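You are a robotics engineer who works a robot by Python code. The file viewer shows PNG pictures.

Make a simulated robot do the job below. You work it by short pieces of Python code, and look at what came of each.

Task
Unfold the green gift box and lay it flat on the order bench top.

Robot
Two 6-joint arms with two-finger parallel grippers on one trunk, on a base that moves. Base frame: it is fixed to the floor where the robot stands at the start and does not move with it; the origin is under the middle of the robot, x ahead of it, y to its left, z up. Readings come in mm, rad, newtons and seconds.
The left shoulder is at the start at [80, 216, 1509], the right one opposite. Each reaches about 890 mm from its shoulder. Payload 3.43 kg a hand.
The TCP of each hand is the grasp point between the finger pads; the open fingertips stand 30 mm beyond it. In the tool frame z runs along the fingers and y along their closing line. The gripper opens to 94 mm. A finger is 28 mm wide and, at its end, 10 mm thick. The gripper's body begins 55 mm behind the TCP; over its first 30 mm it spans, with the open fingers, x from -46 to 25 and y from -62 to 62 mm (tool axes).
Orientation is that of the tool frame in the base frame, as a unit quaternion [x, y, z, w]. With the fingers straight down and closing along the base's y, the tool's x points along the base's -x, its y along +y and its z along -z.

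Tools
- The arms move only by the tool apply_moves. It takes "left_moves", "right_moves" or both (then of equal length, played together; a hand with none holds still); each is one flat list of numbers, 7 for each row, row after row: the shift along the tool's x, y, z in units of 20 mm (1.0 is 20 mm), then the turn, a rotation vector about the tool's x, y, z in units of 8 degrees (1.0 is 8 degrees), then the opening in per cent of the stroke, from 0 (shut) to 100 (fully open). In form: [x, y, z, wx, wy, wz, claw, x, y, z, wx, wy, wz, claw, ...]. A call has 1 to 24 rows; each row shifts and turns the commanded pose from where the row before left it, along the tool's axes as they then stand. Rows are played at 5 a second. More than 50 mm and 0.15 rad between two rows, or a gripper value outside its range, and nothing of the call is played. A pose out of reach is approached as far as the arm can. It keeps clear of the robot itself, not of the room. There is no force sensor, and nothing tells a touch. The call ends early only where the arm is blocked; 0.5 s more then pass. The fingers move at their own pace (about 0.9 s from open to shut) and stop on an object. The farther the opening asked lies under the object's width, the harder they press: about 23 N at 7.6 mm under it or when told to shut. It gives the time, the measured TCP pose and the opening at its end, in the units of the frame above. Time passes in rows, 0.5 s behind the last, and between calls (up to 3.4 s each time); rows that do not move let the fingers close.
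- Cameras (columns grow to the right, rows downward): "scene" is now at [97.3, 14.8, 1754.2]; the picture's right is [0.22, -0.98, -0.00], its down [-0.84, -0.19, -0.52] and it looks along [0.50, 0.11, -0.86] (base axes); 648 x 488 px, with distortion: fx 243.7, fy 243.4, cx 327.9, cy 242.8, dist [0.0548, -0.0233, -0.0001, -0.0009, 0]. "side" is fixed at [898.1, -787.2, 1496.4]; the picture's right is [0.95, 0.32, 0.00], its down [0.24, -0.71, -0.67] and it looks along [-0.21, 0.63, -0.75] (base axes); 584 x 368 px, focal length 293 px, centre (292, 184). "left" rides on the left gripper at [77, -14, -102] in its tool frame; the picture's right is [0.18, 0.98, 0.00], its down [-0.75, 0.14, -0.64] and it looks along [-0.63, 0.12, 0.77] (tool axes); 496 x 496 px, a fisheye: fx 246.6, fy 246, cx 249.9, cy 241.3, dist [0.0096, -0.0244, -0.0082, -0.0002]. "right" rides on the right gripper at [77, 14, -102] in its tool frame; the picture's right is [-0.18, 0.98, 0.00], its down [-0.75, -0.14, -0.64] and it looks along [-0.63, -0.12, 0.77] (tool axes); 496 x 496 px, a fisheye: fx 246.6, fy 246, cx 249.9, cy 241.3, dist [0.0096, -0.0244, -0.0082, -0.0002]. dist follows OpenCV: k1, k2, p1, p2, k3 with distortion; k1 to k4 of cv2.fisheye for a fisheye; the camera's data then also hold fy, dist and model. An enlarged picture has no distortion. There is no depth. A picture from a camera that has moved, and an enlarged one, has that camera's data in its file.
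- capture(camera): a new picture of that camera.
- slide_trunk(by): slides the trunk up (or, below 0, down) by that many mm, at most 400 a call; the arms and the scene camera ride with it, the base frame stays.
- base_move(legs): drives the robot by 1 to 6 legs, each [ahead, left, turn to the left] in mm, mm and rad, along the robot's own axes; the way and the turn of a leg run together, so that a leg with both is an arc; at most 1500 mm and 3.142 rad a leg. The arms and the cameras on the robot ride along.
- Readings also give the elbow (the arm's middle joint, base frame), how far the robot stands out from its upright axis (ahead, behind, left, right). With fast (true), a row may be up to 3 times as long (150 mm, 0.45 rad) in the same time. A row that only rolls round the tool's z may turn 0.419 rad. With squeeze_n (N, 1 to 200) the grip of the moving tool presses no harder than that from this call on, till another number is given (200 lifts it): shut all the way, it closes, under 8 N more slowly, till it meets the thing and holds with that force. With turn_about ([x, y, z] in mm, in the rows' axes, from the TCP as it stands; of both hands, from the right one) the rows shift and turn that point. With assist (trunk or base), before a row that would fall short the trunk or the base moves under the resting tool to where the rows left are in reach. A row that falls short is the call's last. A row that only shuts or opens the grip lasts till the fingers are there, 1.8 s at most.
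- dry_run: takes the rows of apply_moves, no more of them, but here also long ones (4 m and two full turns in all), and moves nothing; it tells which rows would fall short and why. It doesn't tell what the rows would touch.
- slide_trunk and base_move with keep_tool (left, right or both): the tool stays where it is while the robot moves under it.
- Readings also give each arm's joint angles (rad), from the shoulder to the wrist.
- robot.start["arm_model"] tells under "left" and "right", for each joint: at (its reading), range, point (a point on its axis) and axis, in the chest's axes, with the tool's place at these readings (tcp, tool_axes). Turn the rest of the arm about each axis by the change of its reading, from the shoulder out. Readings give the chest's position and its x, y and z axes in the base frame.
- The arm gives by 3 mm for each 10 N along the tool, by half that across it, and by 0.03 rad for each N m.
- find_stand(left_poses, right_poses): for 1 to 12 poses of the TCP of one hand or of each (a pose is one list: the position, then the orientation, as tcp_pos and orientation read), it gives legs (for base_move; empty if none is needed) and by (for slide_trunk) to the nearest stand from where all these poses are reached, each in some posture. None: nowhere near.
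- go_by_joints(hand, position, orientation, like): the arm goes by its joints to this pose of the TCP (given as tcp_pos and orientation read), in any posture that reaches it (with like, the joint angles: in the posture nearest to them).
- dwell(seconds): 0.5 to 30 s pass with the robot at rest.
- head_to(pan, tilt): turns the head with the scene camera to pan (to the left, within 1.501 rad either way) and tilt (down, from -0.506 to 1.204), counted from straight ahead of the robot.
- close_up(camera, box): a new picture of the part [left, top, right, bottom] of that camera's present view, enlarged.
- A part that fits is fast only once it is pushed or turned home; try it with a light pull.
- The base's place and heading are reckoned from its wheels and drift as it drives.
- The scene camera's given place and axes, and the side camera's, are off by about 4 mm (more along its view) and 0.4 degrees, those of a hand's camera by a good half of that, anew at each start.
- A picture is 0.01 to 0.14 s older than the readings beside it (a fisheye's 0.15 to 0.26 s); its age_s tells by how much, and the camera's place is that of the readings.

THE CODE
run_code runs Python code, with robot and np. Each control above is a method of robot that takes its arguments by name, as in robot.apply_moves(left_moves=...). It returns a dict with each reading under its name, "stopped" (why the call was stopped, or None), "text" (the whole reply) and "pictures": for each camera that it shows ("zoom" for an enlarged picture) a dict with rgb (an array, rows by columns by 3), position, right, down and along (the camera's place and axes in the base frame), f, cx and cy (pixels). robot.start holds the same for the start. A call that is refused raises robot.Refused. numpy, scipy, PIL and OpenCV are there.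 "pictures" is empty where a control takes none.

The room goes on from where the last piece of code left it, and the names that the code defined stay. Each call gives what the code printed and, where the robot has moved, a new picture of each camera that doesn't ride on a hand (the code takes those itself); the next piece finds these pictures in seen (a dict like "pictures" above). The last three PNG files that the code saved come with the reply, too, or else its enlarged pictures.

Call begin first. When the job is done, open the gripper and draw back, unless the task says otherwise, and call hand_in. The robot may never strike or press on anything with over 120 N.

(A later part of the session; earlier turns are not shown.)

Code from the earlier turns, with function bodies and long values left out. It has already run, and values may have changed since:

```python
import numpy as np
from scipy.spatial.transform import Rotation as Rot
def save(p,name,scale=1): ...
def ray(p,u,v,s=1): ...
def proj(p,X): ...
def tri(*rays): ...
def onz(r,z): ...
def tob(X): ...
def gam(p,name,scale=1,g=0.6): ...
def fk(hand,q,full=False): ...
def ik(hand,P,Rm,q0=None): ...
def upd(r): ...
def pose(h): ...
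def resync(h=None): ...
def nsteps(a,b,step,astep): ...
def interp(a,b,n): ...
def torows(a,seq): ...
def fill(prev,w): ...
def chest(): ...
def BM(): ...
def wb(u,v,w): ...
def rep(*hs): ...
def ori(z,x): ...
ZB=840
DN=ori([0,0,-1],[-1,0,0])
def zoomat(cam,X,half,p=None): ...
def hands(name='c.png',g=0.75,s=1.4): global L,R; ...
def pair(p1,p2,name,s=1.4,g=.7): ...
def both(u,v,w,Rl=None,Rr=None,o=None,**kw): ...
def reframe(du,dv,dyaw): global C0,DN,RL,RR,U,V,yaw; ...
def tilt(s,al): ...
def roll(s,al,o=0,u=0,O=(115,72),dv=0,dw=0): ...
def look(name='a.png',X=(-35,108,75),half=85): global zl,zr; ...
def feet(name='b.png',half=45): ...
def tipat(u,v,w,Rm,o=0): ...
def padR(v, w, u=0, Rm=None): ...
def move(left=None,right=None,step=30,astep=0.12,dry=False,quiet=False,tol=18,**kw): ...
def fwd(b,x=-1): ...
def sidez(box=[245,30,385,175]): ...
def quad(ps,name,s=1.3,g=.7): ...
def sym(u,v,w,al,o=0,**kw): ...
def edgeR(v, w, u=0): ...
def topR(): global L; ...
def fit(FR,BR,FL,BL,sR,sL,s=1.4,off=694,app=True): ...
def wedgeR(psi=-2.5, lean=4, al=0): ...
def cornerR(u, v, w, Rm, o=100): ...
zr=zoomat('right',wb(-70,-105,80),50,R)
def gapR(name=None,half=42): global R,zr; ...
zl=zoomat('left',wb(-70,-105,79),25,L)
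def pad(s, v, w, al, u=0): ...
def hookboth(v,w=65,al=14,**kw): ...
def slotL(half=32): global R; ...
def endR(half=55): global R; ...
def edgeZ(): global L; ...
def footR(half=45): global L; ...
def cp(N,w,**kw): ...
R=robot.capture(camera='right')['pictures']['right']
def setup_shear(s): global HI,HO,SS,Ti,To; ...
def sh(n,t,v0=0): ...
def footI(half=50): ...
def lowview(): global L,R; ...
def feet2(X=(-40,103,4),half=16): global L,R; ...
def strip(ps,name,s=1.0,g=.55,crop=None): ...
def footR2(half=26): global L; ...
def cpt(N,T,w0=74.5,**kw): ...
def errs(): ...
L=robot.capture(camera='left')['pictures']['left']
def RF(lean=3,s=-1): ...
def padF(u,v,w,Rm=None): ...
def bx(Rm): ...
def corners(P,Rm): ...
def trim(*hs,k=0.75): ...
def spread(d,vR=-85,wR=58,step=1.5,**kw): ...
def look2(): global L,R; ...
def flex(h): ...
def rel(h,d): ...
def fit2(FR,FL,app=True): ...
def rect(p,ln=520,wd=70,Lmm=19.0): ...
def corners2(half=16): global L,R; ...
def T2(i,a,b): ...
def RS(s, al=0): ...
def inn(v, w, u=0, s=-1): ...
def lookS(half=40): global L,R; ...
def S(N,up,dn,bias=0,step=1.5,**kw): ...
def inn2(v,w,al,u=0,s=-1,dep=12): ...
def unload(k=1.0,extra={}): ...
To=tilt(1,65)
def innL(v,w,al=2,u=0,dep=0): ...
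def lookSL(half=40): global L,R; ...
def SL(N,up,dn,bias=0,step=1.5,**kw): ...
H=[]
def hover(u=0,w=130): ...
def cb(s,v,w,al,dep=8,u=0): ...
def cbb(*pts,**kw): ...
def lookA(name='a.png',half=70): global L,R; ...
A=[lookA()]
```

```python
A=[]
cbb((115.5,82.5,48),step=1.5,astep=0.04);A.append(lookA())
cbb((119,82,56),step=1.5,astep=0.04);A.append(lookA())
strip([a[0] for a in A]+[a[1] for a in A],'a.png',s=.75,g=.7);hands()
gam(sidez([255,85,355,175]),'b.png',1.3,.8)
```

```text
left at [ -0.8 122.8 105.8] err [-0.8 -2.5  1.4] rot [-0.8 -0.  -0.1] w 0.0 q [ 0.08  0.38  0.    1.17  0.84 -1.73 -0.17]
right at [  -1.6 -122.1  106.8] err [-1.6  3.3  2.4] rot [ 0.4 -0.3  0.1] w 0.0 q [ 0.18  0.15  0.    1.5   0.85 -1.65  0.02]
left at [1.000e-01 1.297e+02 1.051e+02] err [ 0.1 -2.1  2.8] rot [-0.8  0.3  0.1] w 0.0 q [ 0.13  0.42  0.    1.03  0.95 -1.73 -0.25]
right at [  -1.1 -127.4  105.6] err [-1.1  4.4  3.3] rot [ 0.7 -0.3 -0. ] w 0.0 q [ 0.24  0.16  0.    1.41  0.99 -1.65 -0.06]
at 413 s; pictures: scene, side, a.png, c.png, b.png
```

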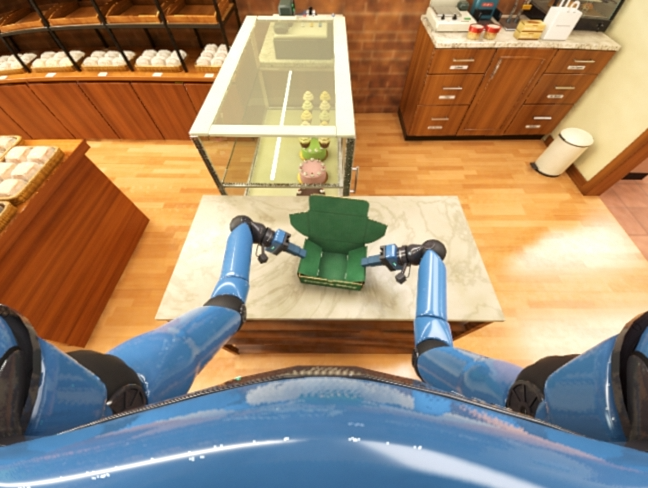

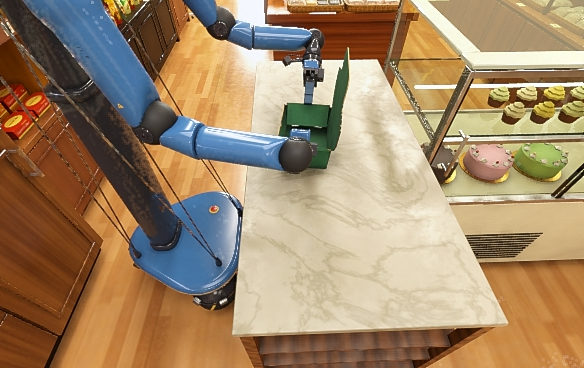

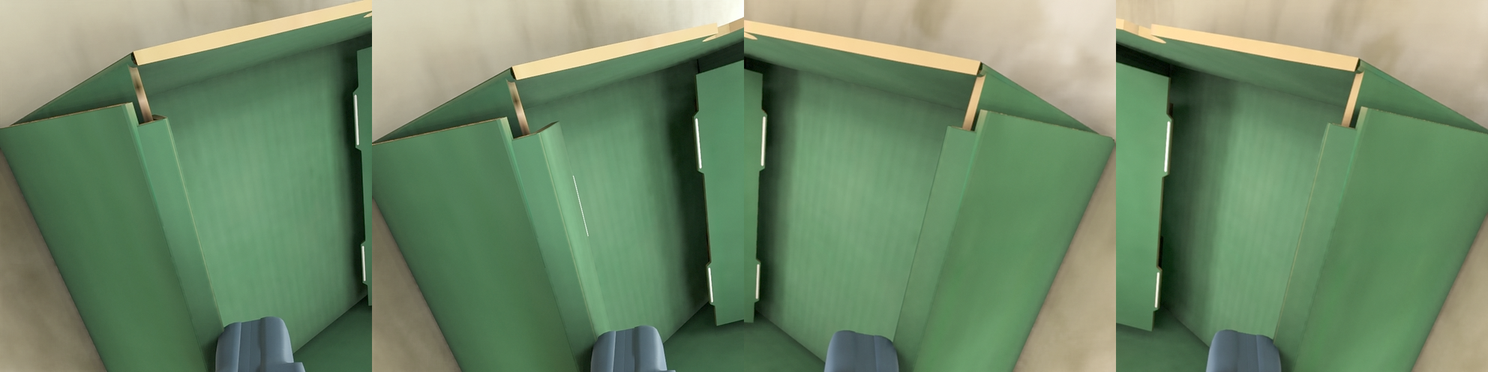

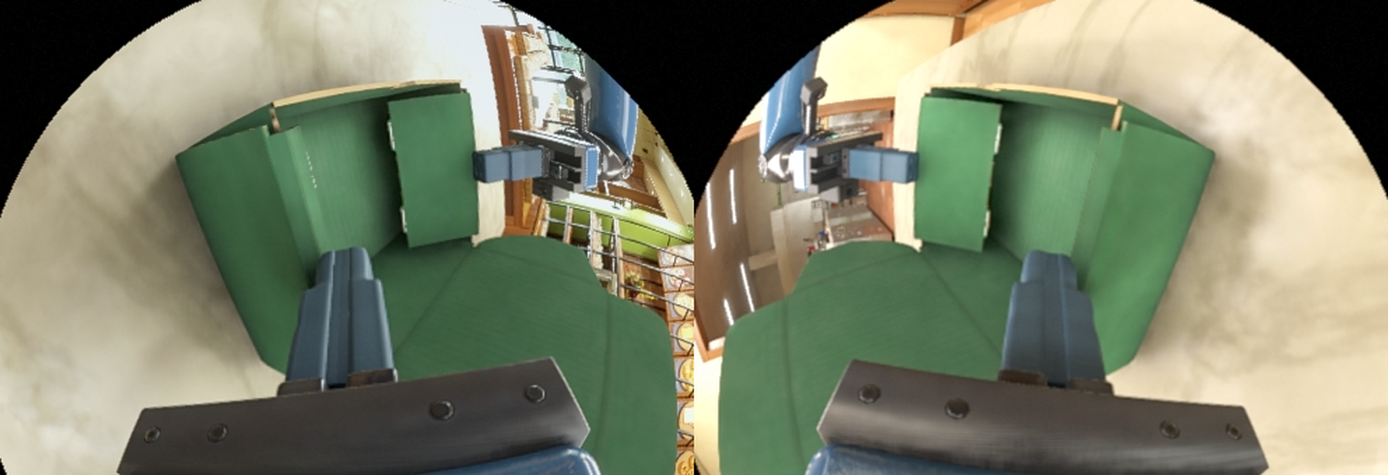

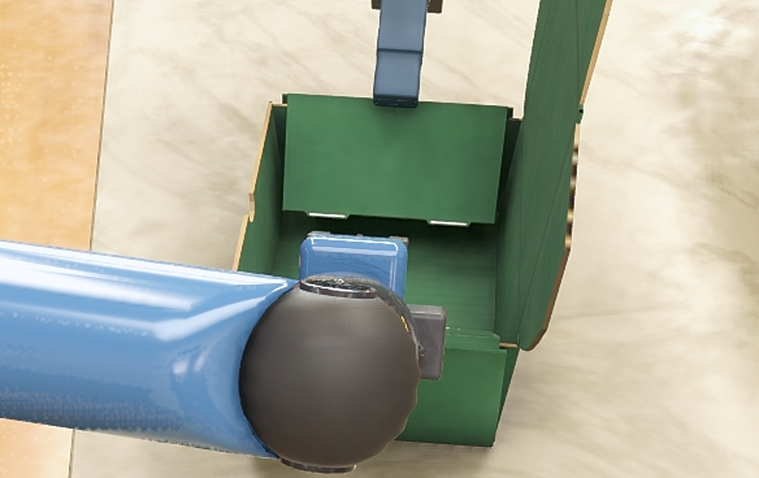

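```python
A=[]
cbb((122,81.5,65),step=1.5,astep=0.04);A.append(lookA())
cbb((126,80.5,72),step=1.5,astep=0.04);A.append(lookA())
strip([a[0] for a in A]+[a[1] for a in A],'a.png',s=.75,g=.7);hands()
gam(sidez([255,85,355,175]),'b.png',1.3,.8)
```

```text
left at [ -0.2 135.5 103.2] err [-0.2 -2.4  3.6] rot [-0.6 -0.2  0. ] w 0.0 q [ 0.17  0.48  0.    0.83  1.08 -1.74 -0.38]
right at [  -1.6 -137.   103.3] err [-1.6  0.9  3.7] rot [ 0.2 -0.3 -0.2] w 0.0 q [ 0.3   0.18  0.    1.29  1.12 -1.66 -0.16]
left at [1.000e-01 1.426e+02 1.001e+02] err [ 0.1 -1.4  3.6] rot [-0.5 -0.2  0.3] w 0.0 q [ 0.2   0.57  0.    0.58  1.15 -1.74 -0.51]
right at [  -1.5 -144.2  100.6] err [-1.5 -0.2  4.1] rot [ 0.3 -0.3 -0.4] w 0.0 q [ 0.34  0.21  0.    1.16  1.23 -1.68 -0.25]
at 416 s; pictures: scene, side, a.png, c.png, b.png
```

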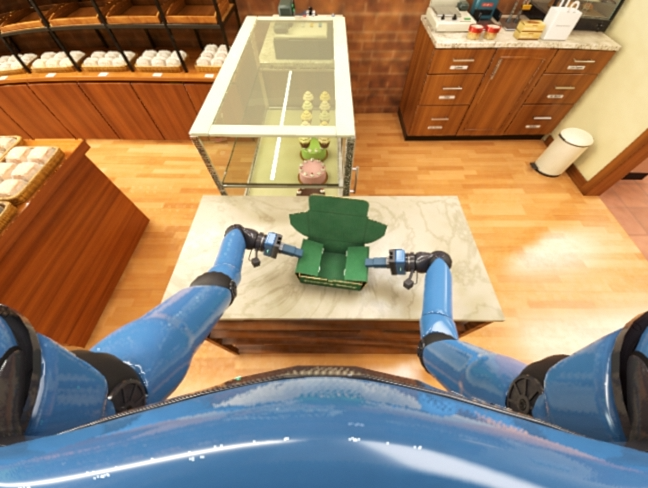

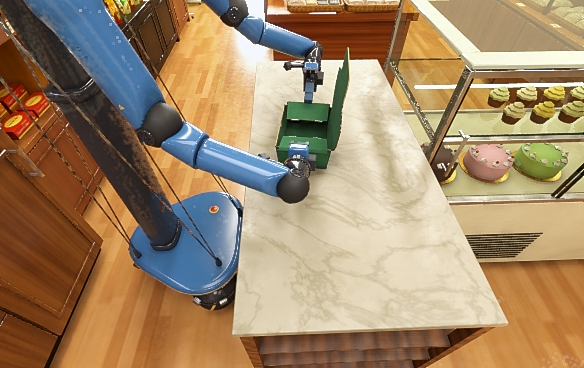

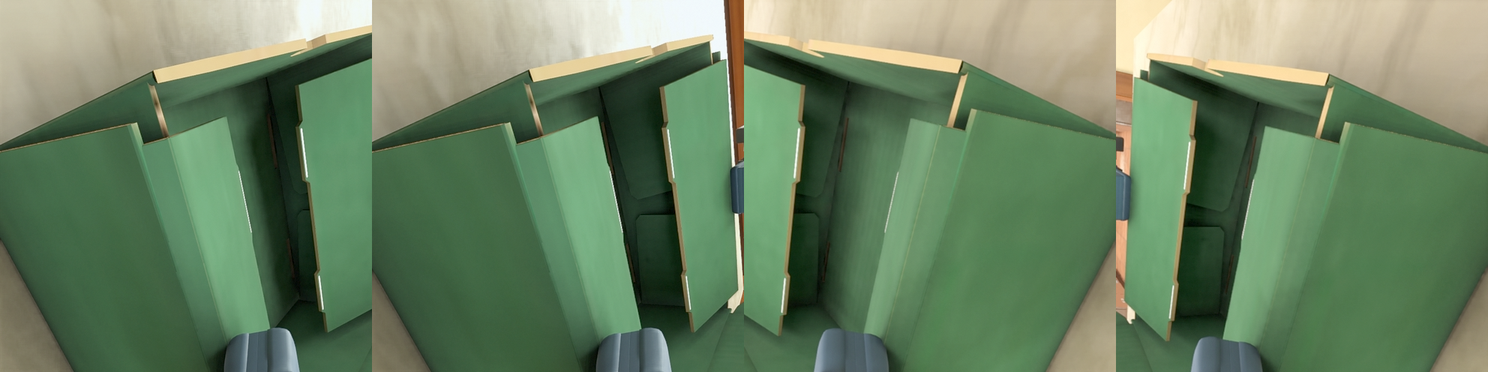

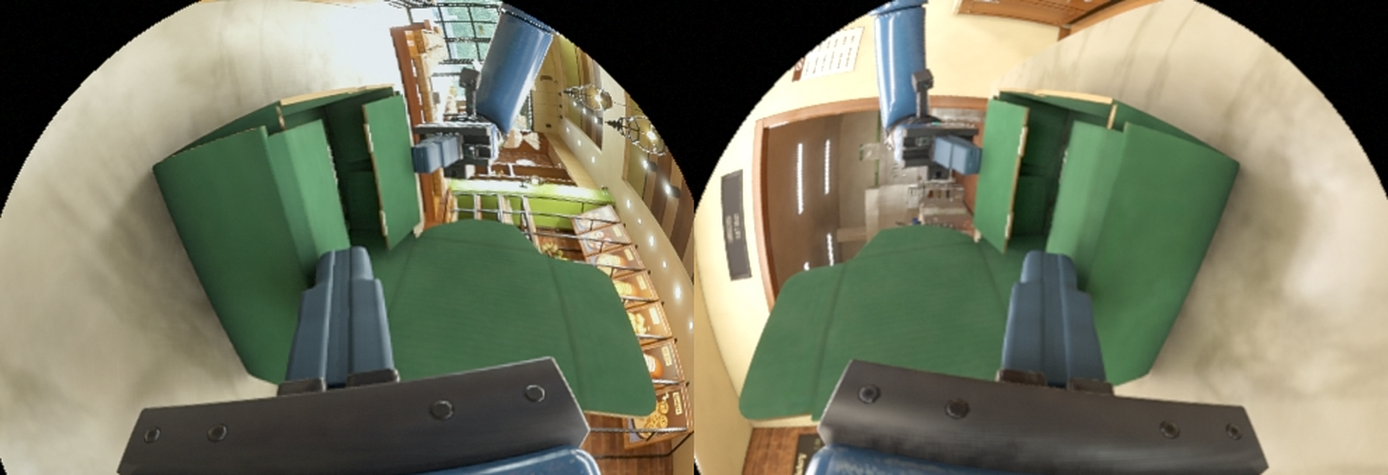

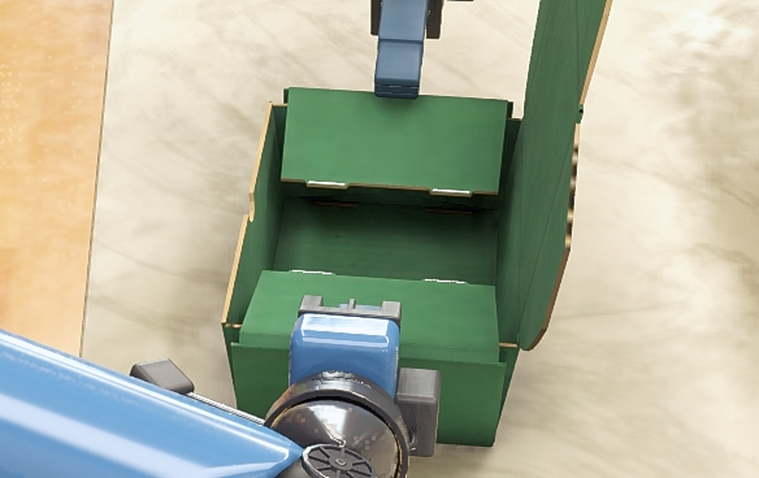

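```python
def ct(s,v,w,al,u=0):
    # lowest point of the lower fingertip's round at (u,s*v,w)
    Rm=tilt(s,al);a=np.radians(al);n=BM()@np.array([0,s*np.cos(a),-np.sin(a)])
    return (wb(u,s*v,w+4)-5.7*n-26*Rm[:,2],Rm,0)
def arcpt(al,tl):
    a=np.radians(al);return (114+78*np.sin(a)-3,1.5+78*np.cos(a)+0.8,tl)
def ctb(*pts,**kw): move(left=[ct(1,*p) for p in pts],right=[ct(-1,*p) for p in pts],**kw)
ctb(arcpt(12,68),arcpt(17,64),arcpt(22,60),step=3,astep=0.05)
hands('a.png')
ctb(arcpt(28,56),arcpt(34,52),arcpt(40,48),step=3,astep=0.05)
hands()
gam(sidez([245,75,365,190]),'b.png',1.3,.8)
```

```text
left at [ -0.3 161.9 101.2] err [-0.3  2.   4.6] rot [-0.7  0.1  0.2] w 0.0 q [ 0.21  0.48  0.    0.87  0.99 -1.76 -0.36]
right at [  -2.1 -160.7  101.2] err [-2.1 -0.8  4.6] rot [ 0.1 -0.5 -0.6] w 0.0 q [ 0.34  0.18  0.    1.33  1.04 -1.7  -0.15]
left at [  0.8 179.8  91.1] err [0.8 3.2 3.4] rot [0.1 0.1 0.1] w 0.0 q [ 0.19  0.44  0.    1.03  0.79 -1.75 -0.3 ]
right at [  -1.8 -178.2   91.8] err [-1.8 -1.6  4.1] rot [ 0.3 -0.2 -0.6] w 0.0 q [ 0.32  0.16  0.    1.44  0.84 -1.71 -0.09]
at 420 s; pictures: scene, side, a.png, c.png, b.png
```

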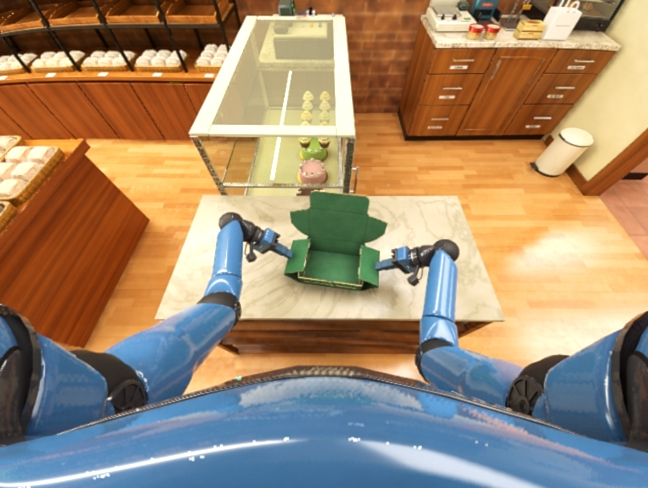

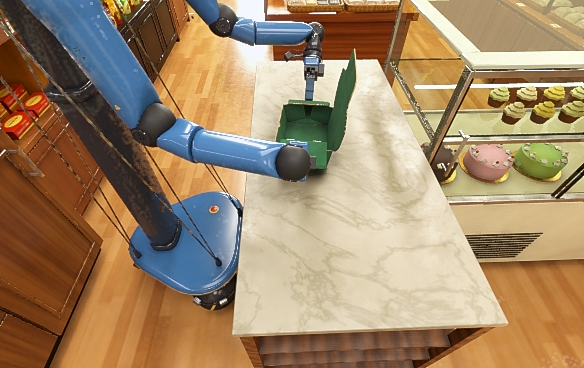

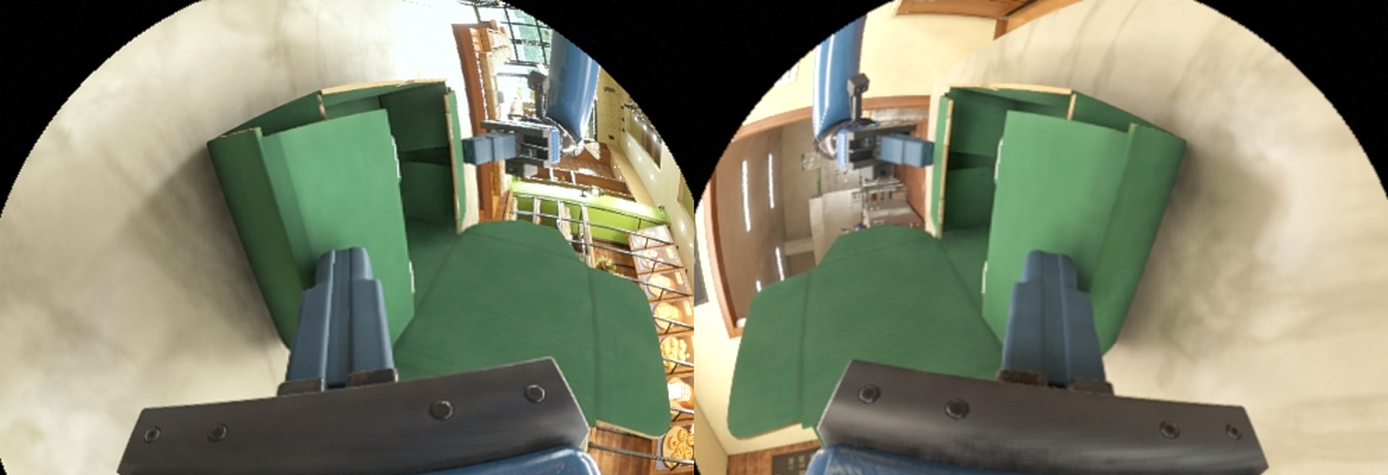

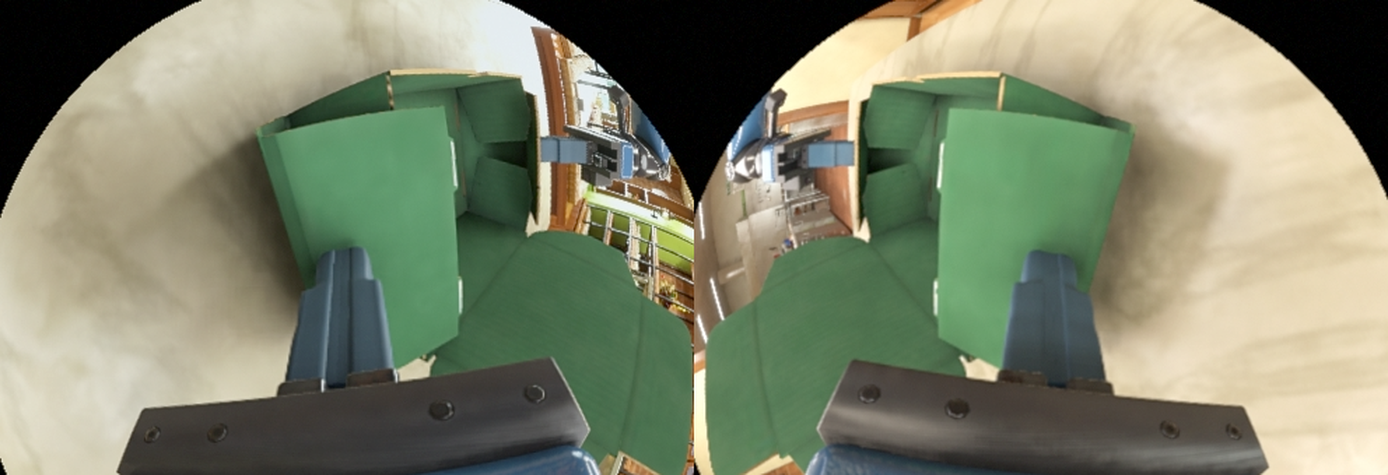

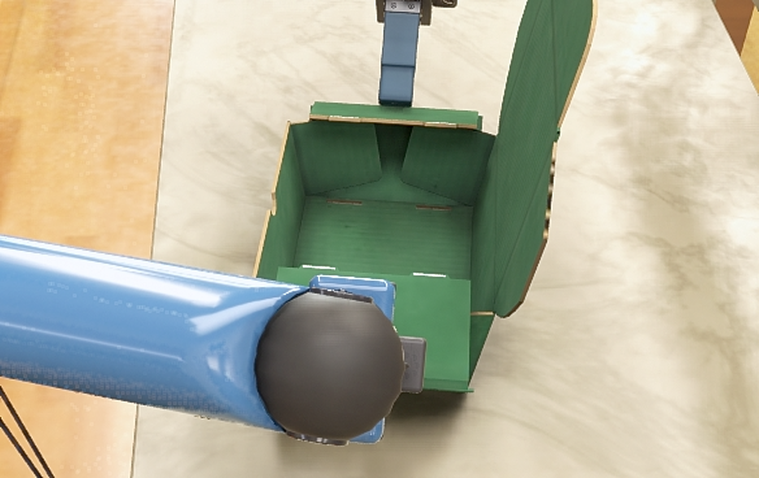

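```python
ctb((162,75,48),(160,115,40),step=10,quiet=True)
trim('left','right')
move(left=[(wb(5,120,150),DN,0)],right=[(wb(5,-120,150),DN,0)])
hands();look('a.png',X=(-10,100,80),half=110)
gam(sidez([245,60,375,190]),'b.png',1.5,.8)
```

```text
left at [  4.  121.1 152.5] err [-1.   1.1  2.5] rot [-0.2  0.3  0.1] w 0.0 q [-0.24  0.38  0.    1.53  0.   -1.92  0.1 ]
right at [   4.8 -120.9  150.7] err [-0.2 -0.9  0.7] rot [-0.3 -0.2 -0.7] w 0.0 q [-0.18  0.26  0.    1.7  -0.   -1.96  0.34]
at 423 s; pictures: scene, side, c.png, a.png, b.png
```

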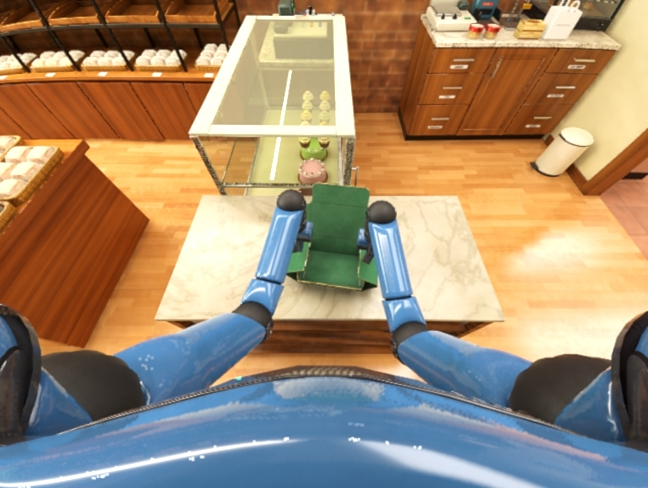

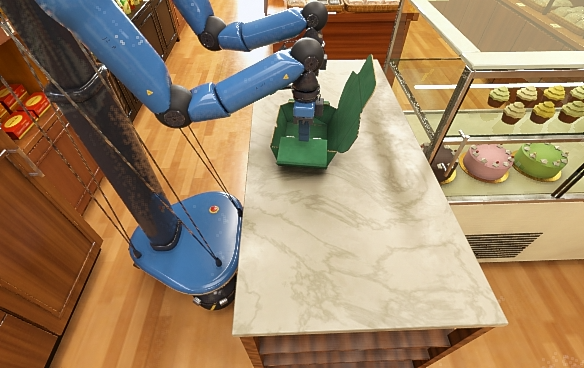

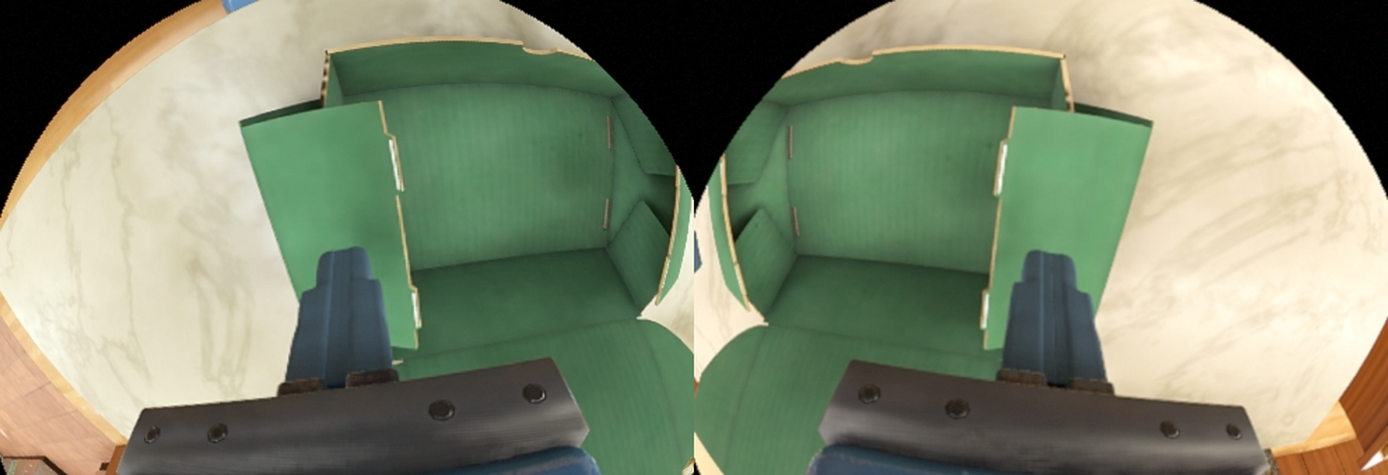

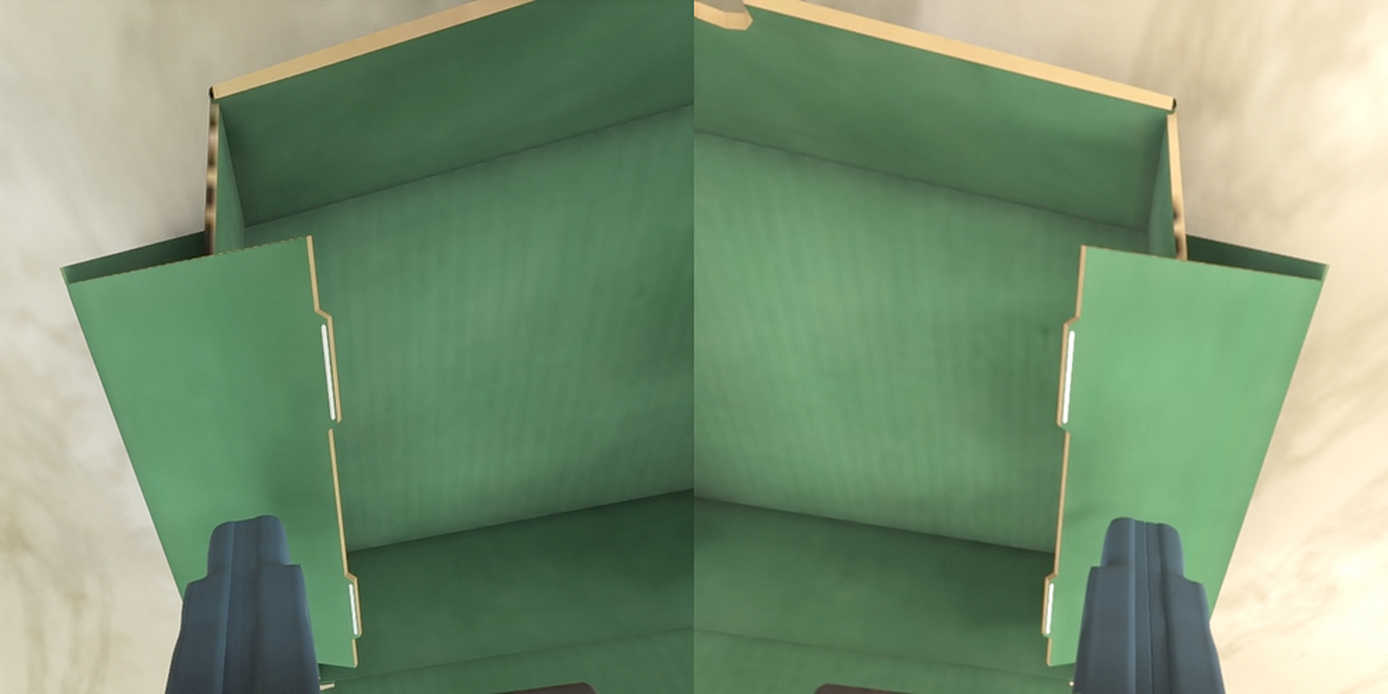

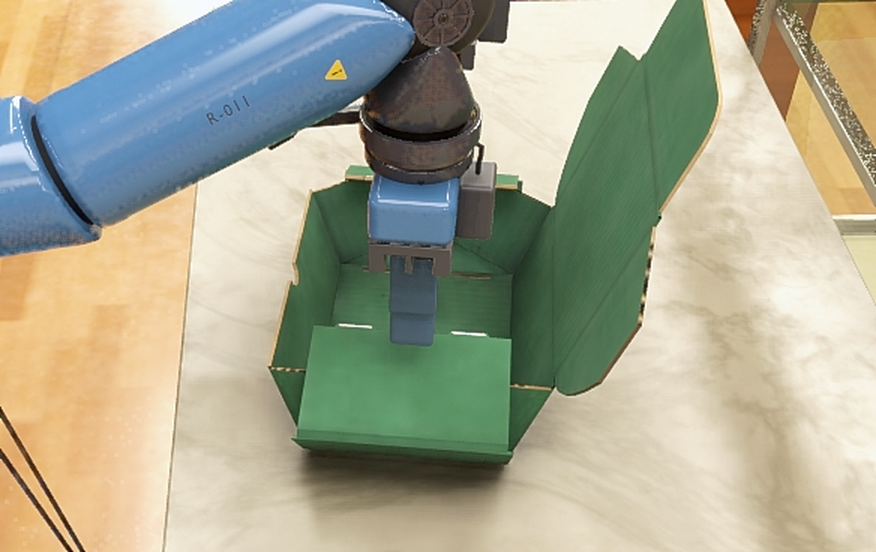

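```python
sz=sidez([245,60,375,190])
def t3(z,a,b,off=0,s1=1.4,s2=1.5):
    X,e=tri(ray(z,a[0]-off,a[1],s1),ray(sz,b[0],b[1],s2));return tob(X),e
print('R free front',t3(zr,(308,238),(313,325)))
print('R free back',t3(zr,(355,667),(511,338)))
print('R O front',t3(zr,(61,268),(292,440)))
print('R frontwall top',t3(zr,(213,93),(269,368)))
print('L free front',t3(zl,(1085,247),(346,176),694))
print('L frontwall top',t3(zl,(1174,104),(310,191),694))
# bench corners from the scene and side pictures
for n,p in [('FL',(155,319)),('FR',(503,320)),('BL',(202,196)),('BR',(457,197))]:
    print(n,tob(onz(ray(seen['scene'],*p),ZB)))
for n,p in [('FR',(233,333)),('BR',(507,324)),('FL',(257,61)),('BL',(379,59))]:
    print('side',n,tob(onz(ray(seen['side'],*p),ZB)))
```

```text
R free front (array([-69.4, -94.4, 105.8]), array([1.5, 1.5]))
R free back (array([ 66.2, -92.8, 106.1]), array([0., 0.]))
R O front (array([ -75.3, -165.5,   62.4]), array([1., 1.]))
R frontwall top (array([ -99.3, -110.7,   77.2]), array([1.4, 1.4]))
L free front (array([-69.4,  95.3, 104.2]), array([2.6, 2.6]))
L frontwall top (array([-100.4,  111.2,   77. ]), array([3.8, 3.8]))
FL [-267.8  573.7    0. ]
FR [-101.3 -599.1    0. ]
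BL [295.1 656.    0. ]
BR [ 460.6 -524.6    0. ]
side FR [ -98.4 -608.     0. ]
side BR [ 470.1 -522.6    0. ]
side FL [-287.5  585.4    0. ]
side BL [297.1 676.1   0. ]
at 423 s; pictures: 968_zoom.png
```

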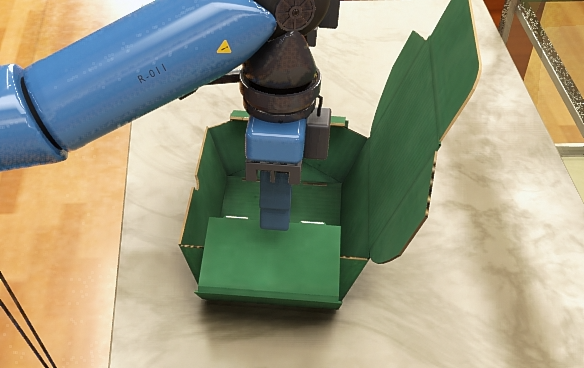

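```python
trim('left','right')
def tb(*pts,u=0,al=0,**kw):
    return move(left=[tipat(u,p[0],p[1],tilt(1,p[2] if len(p)>2 else al)) for p in pts],right=[tipat(u,-p[0],p[1],tilt(-1,p[2] if len(p)>2 else al)) for p in pts],**kw)
print(tb((77,122),(77,82),(104,82),(130,76),(155,66),(172,58),(190,55),(215,48),(235,32),(246,15),(248,3),dry=True))
tb((77,122),(77,82),step=12)
tb((104,82),(130,76),(155,66),(172,58),step=6)
hands();gam(sidez([235,50,385,200]),'b.png',1.5,.8)
```

```text
left 13 rows; worst 0.0 at 11 [ -0. 246.  45.] [ 0.02  0.36  0.    1.23  0.   -1.59 -0.16] qend [ 0.02  0.36  0.    1.18  0.   -1.55 -0.17] maxjump 0.07
right 13 rows; worst 0.0 at 4 [  -0. -104.  112.] [-0.22  0.24  0.    1.6  -0.   -1.85  0.36] qend [ 0.12  0.15  0.    1.48  0.   -1.63  0.03] maxjump 0.06
True
left at [ -0.6  76.9 110.3] err [-0.6 -0.1 -1.7] rot [-0.3  0.1  0.1] w 0.0 q [-0.33  0.36  0.    1.43  0.   -1.79  0.19]
right at [  0.8 -76.9 111.8] err [ 0.8  0.1 -0.2] rot [ 0.1 -0.2 -0.5] w 0.0 q [-0.28  0.27  0.    1.57  0.   -1.83  0.43]
left at [ -0.  170.7  87.1] err [-0.  -1.3 -0.9] rot [-0.3  0.1 -0.1] w 0.0 q [-0.13  0.33  0.    1.4   0.   -1.74 -0.01]
right at [   0.3 -170.6   87.9] err [ 0.3  1.4 -0.1] rot [ 0.1 -0.2 -0.5] w 0.0 q [-0.07  0.18  0.    1.62  0.   -1.79  0.22]
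at 430 s; pictures: scene, side, c.png, b.png
```

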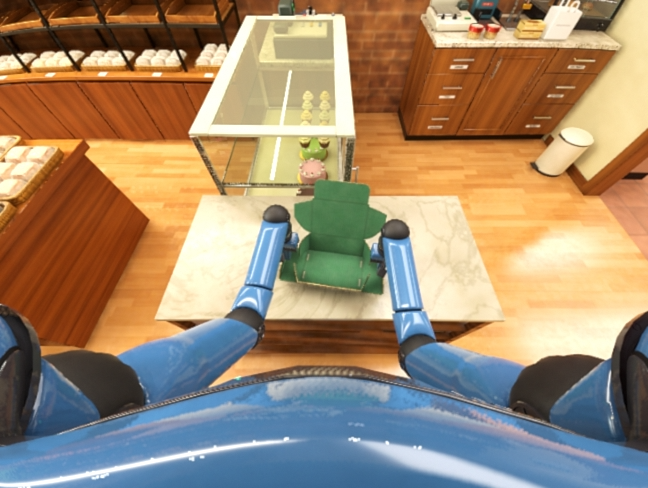

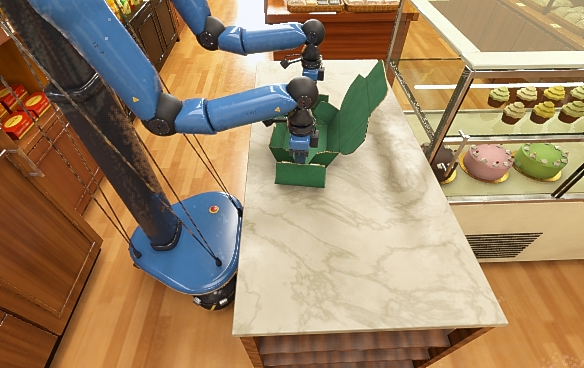

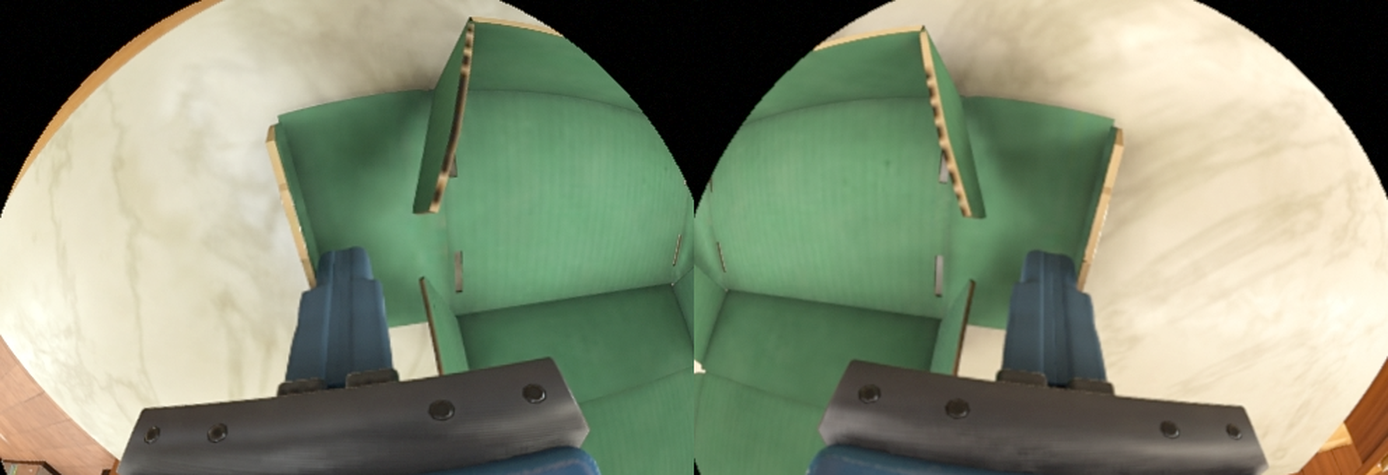

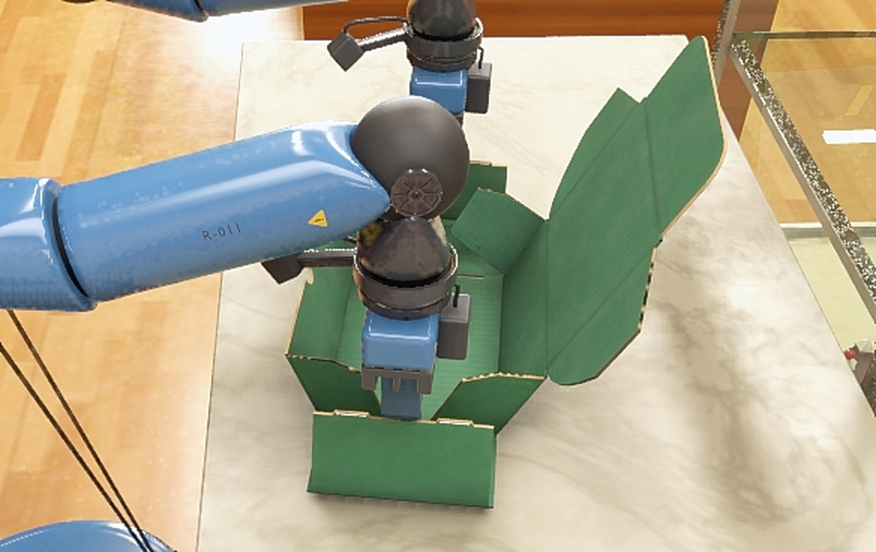

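```python
tb((190,55),(215,48),(235,32),(244,15),step=6,quiet=True)
tb((246,1),step=3)
hands();gam(sidez([235,50,400,215]),'b.png',1.5,.8)
```

```text
left at [ -0.3 245.1  32.7] err [-0.3 -0.9  1.7] rot [-0.3  0.  -0.1] w 0.0 q [ 0.02  0.36  0.    1.18  0.   -1.55 -0.17]
right at [  -0.5 -245.    32. ] err [-0.5  1.   1. ] rot [ 0.2 -0.5 -0.6] w 0.0 q [ 0.11  0.15  0.    1.48  0.   -1.62  0.04]
at 435 s; pictures: scene, side, c.png, b.png
```

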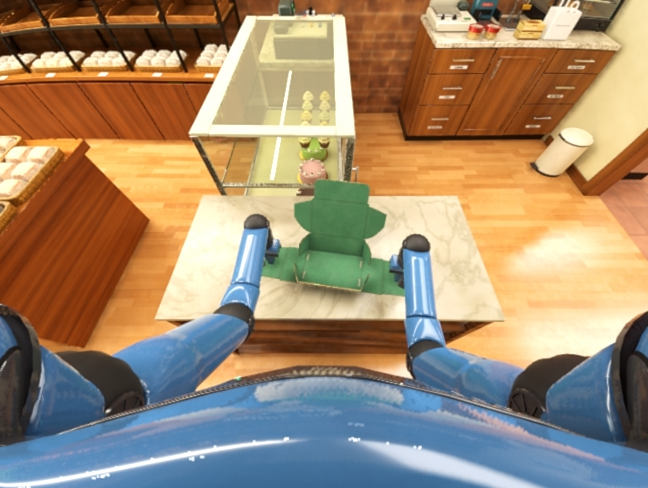

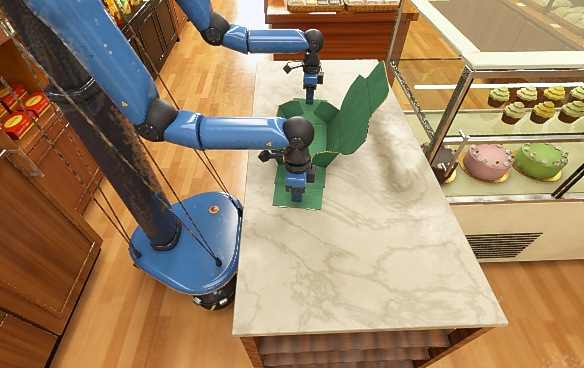

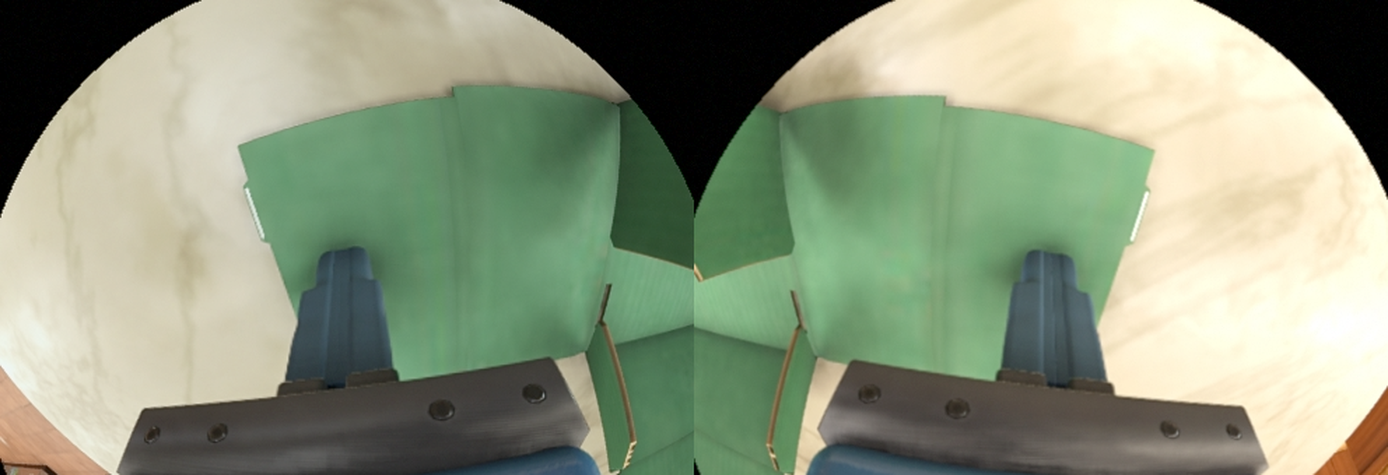

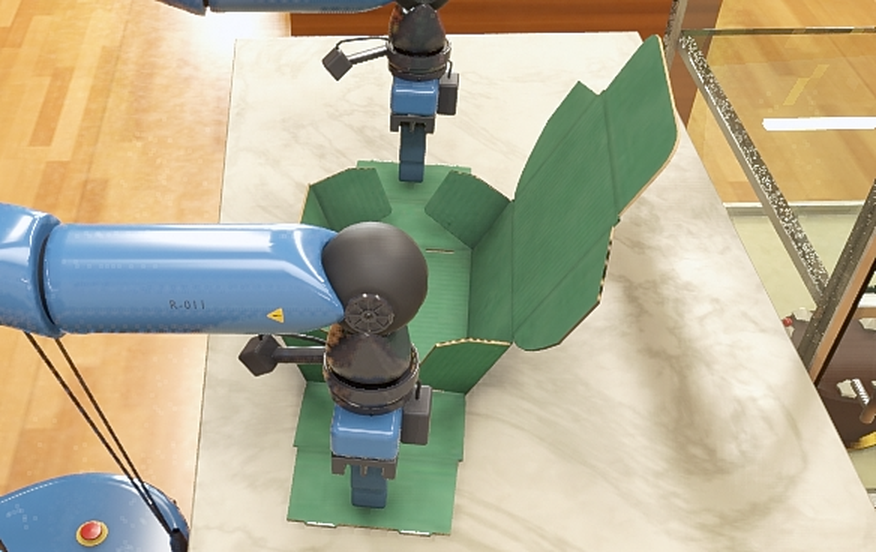

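```python
def drag(dyaw,du,v=246,w=0.5,n=6):
    Lw=[];Rw=[]
    for k in np.linspace(0,1,n+1)[1:]:
        a=np.radians(dyaw*k);Rz=Rot.from_rotvec([0,0,a]).as_matrix()
        Lw.append(tipat(du*k-v*np.sin(a),v*np.cos(a),w,Rz@DN));Rw.append(tipat(du*k+v*np.sin(a),-v*np.cos(a),w,Rz@DN))
    move(left=Lw,right=Rw,step=5)
drag(8.4,-6)
hands();gam(sidez([235,50,400,215]),'b.png',1.5,.8)
```

```text
left at [-40.8 243.5  33.4] err [1.1 0.1 2.9] rot [-0.  -0.2 -0.1] w 0.0 q [ 0.03  0.23  0.    1.37  0.   -1.6  -0.03]
right at [  28.4 -242.8   33. ] err [-1.6  0.5  2.5] rot [ 0.   0.1 -0.4] w 0.0 q [ 0.1   0.24  0.    1.36 -0.   -1.6  -0.1 ]
at 438 s; pictures: scene, side, c.png, b.png
```

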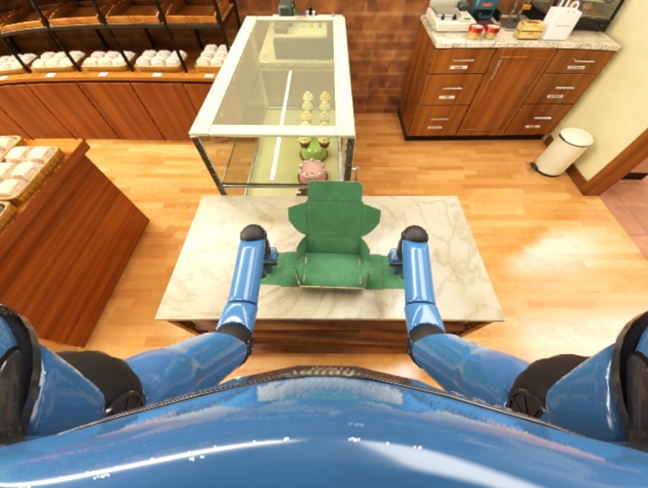

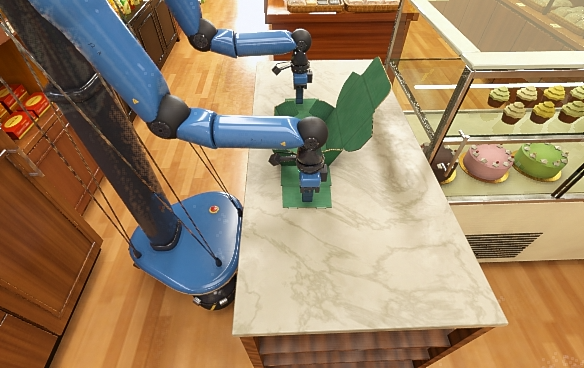

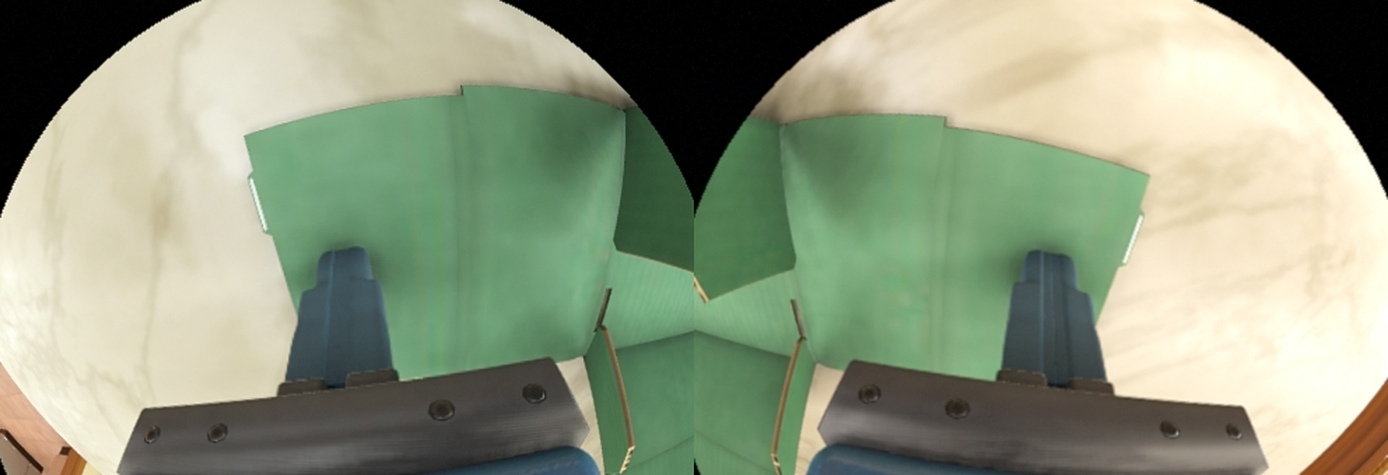

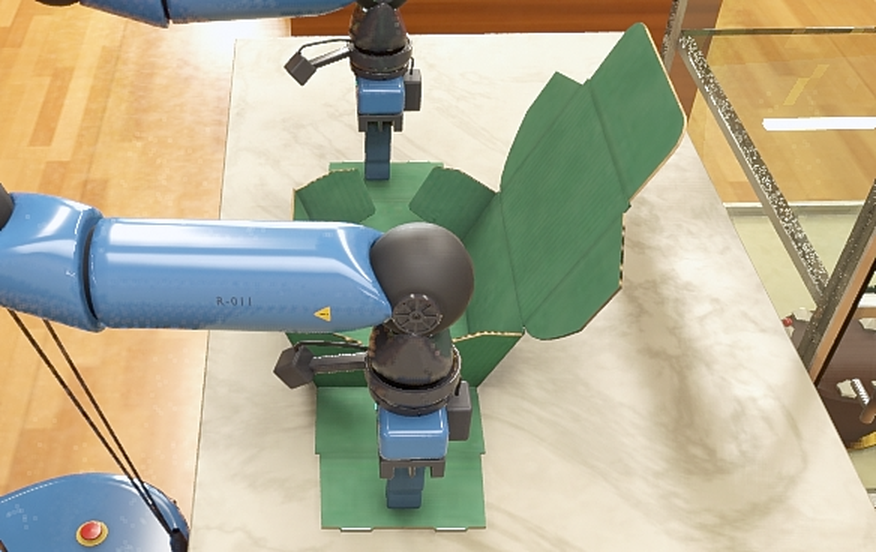

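```python
P1=tob(onz(ray(R,245,135,1.4),ZB+2.7));P2=tob(onz(ray(L,1149-694,175,1.4),ZB+2.7));print(P1,P2)
dy=np.degrees(np.arctan2(P1[0]-P2[0],P2[1]-P1[1]));c=(P1+P2)/2;print(dy,c)
reframe(c[0]+69*np.cos(np.radians(dy)),c[1]+69*np.sin(np.radians(dy)),dy)
print(DN is not None,bx(DN))
move(left=[rel('left',(0,-8,30)),rel('left',(0,-20,100))],right=[rel('right',(0,8,30)),rel('right',(0,20,100))],step=6)
upd(robot.dwell(seconds=2))
hands();sz=sidez([235,50,400,215]);gam(sz,'b.png',1.5,.8)
```

```text
[ -40.4 -279.8    2.7] [-101.2  265.9    2.7]
6.357476930572788 [-70.8   -6.95   2.7 ]
True [[-1. -0.  0.]
 [-0.  1.  0.]
 [ 0.  0. -1.]]
left at [-11.7 225.5 129.6] err [ 0.9 -0.1 -0.9] rot [ 0.1 -0.  -0.4] w 0.0 q [-0.02  0.25  0.    1.66  0.   -1.9   0.01]
right at [   3.9 -223.6  130.4] err [-1.   2.5 -0.1] rot [ 0.   0.  -0.4] w 0.0 q [ 0.06  0.25  0.    1.65 -0.   -1.9  -0.06]
at 444 s; pictures: scene, side, c.png, b.png
```

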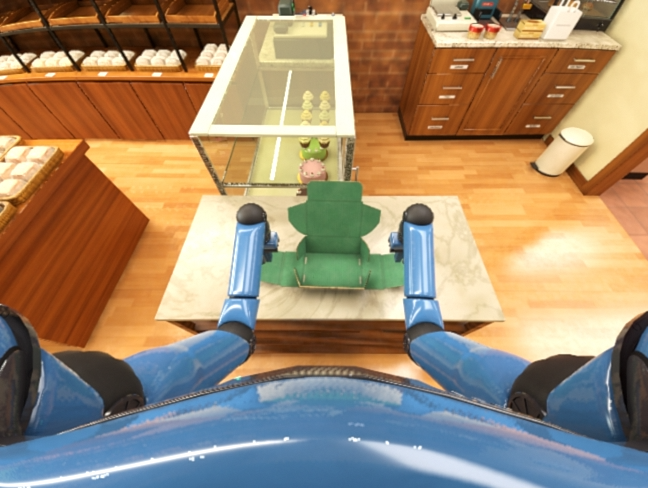

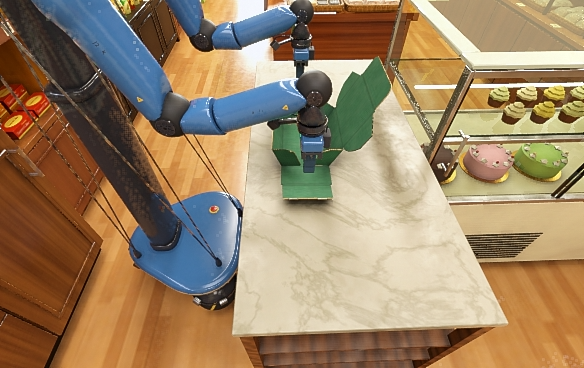

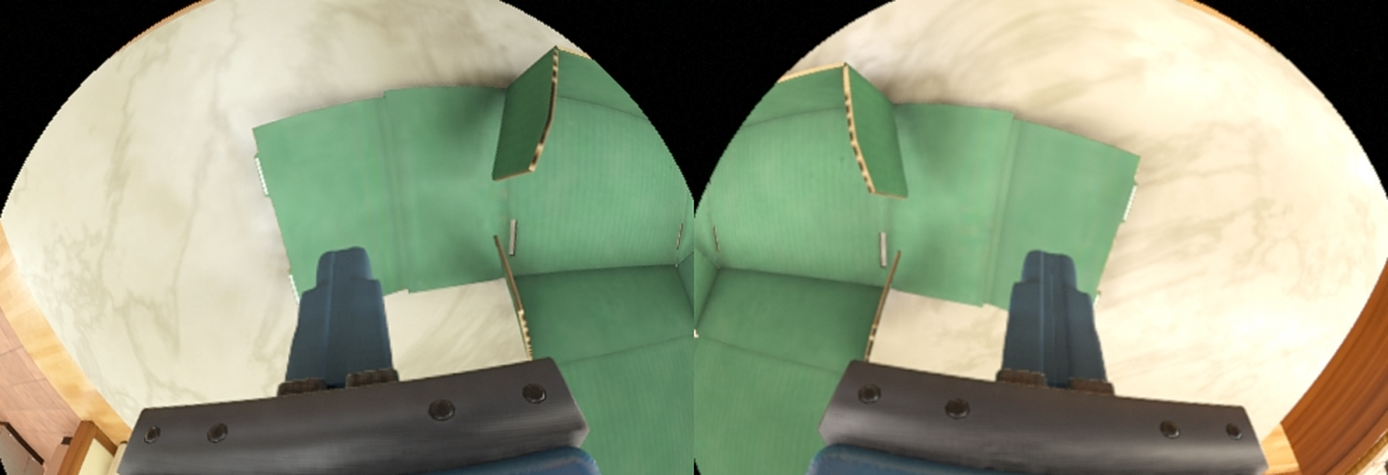

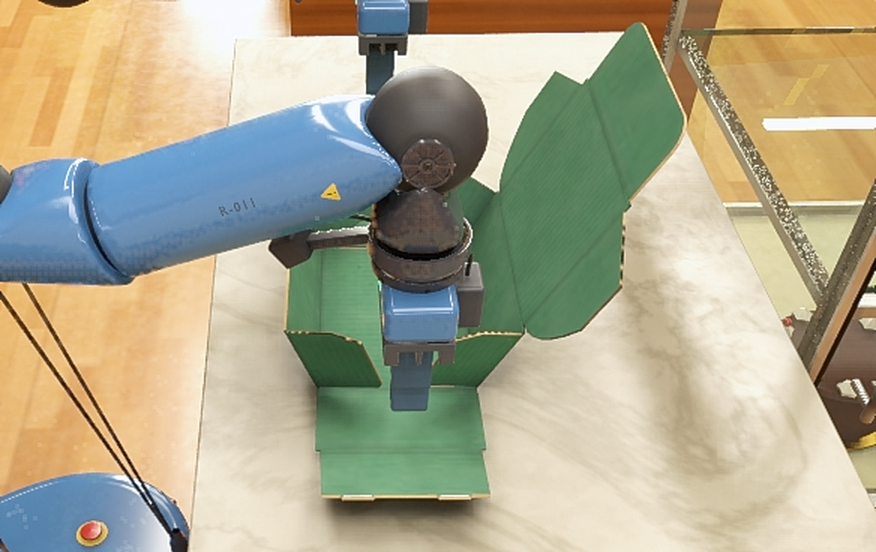

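```python
zr=zoomat('right',wb(-20,-190,10),95,R);zl=zoomat('left',wb(-20,190,10),95,L);pair(zr,zl,'a.png',1.4)
sz=sidez([285,110,345,210]);gam(sz,'b.png',2.0,.8);print(sz['rgb'].shape)
```

```text
(368, 584, 3)
at 444 s; pictures: a.png, b.png
```

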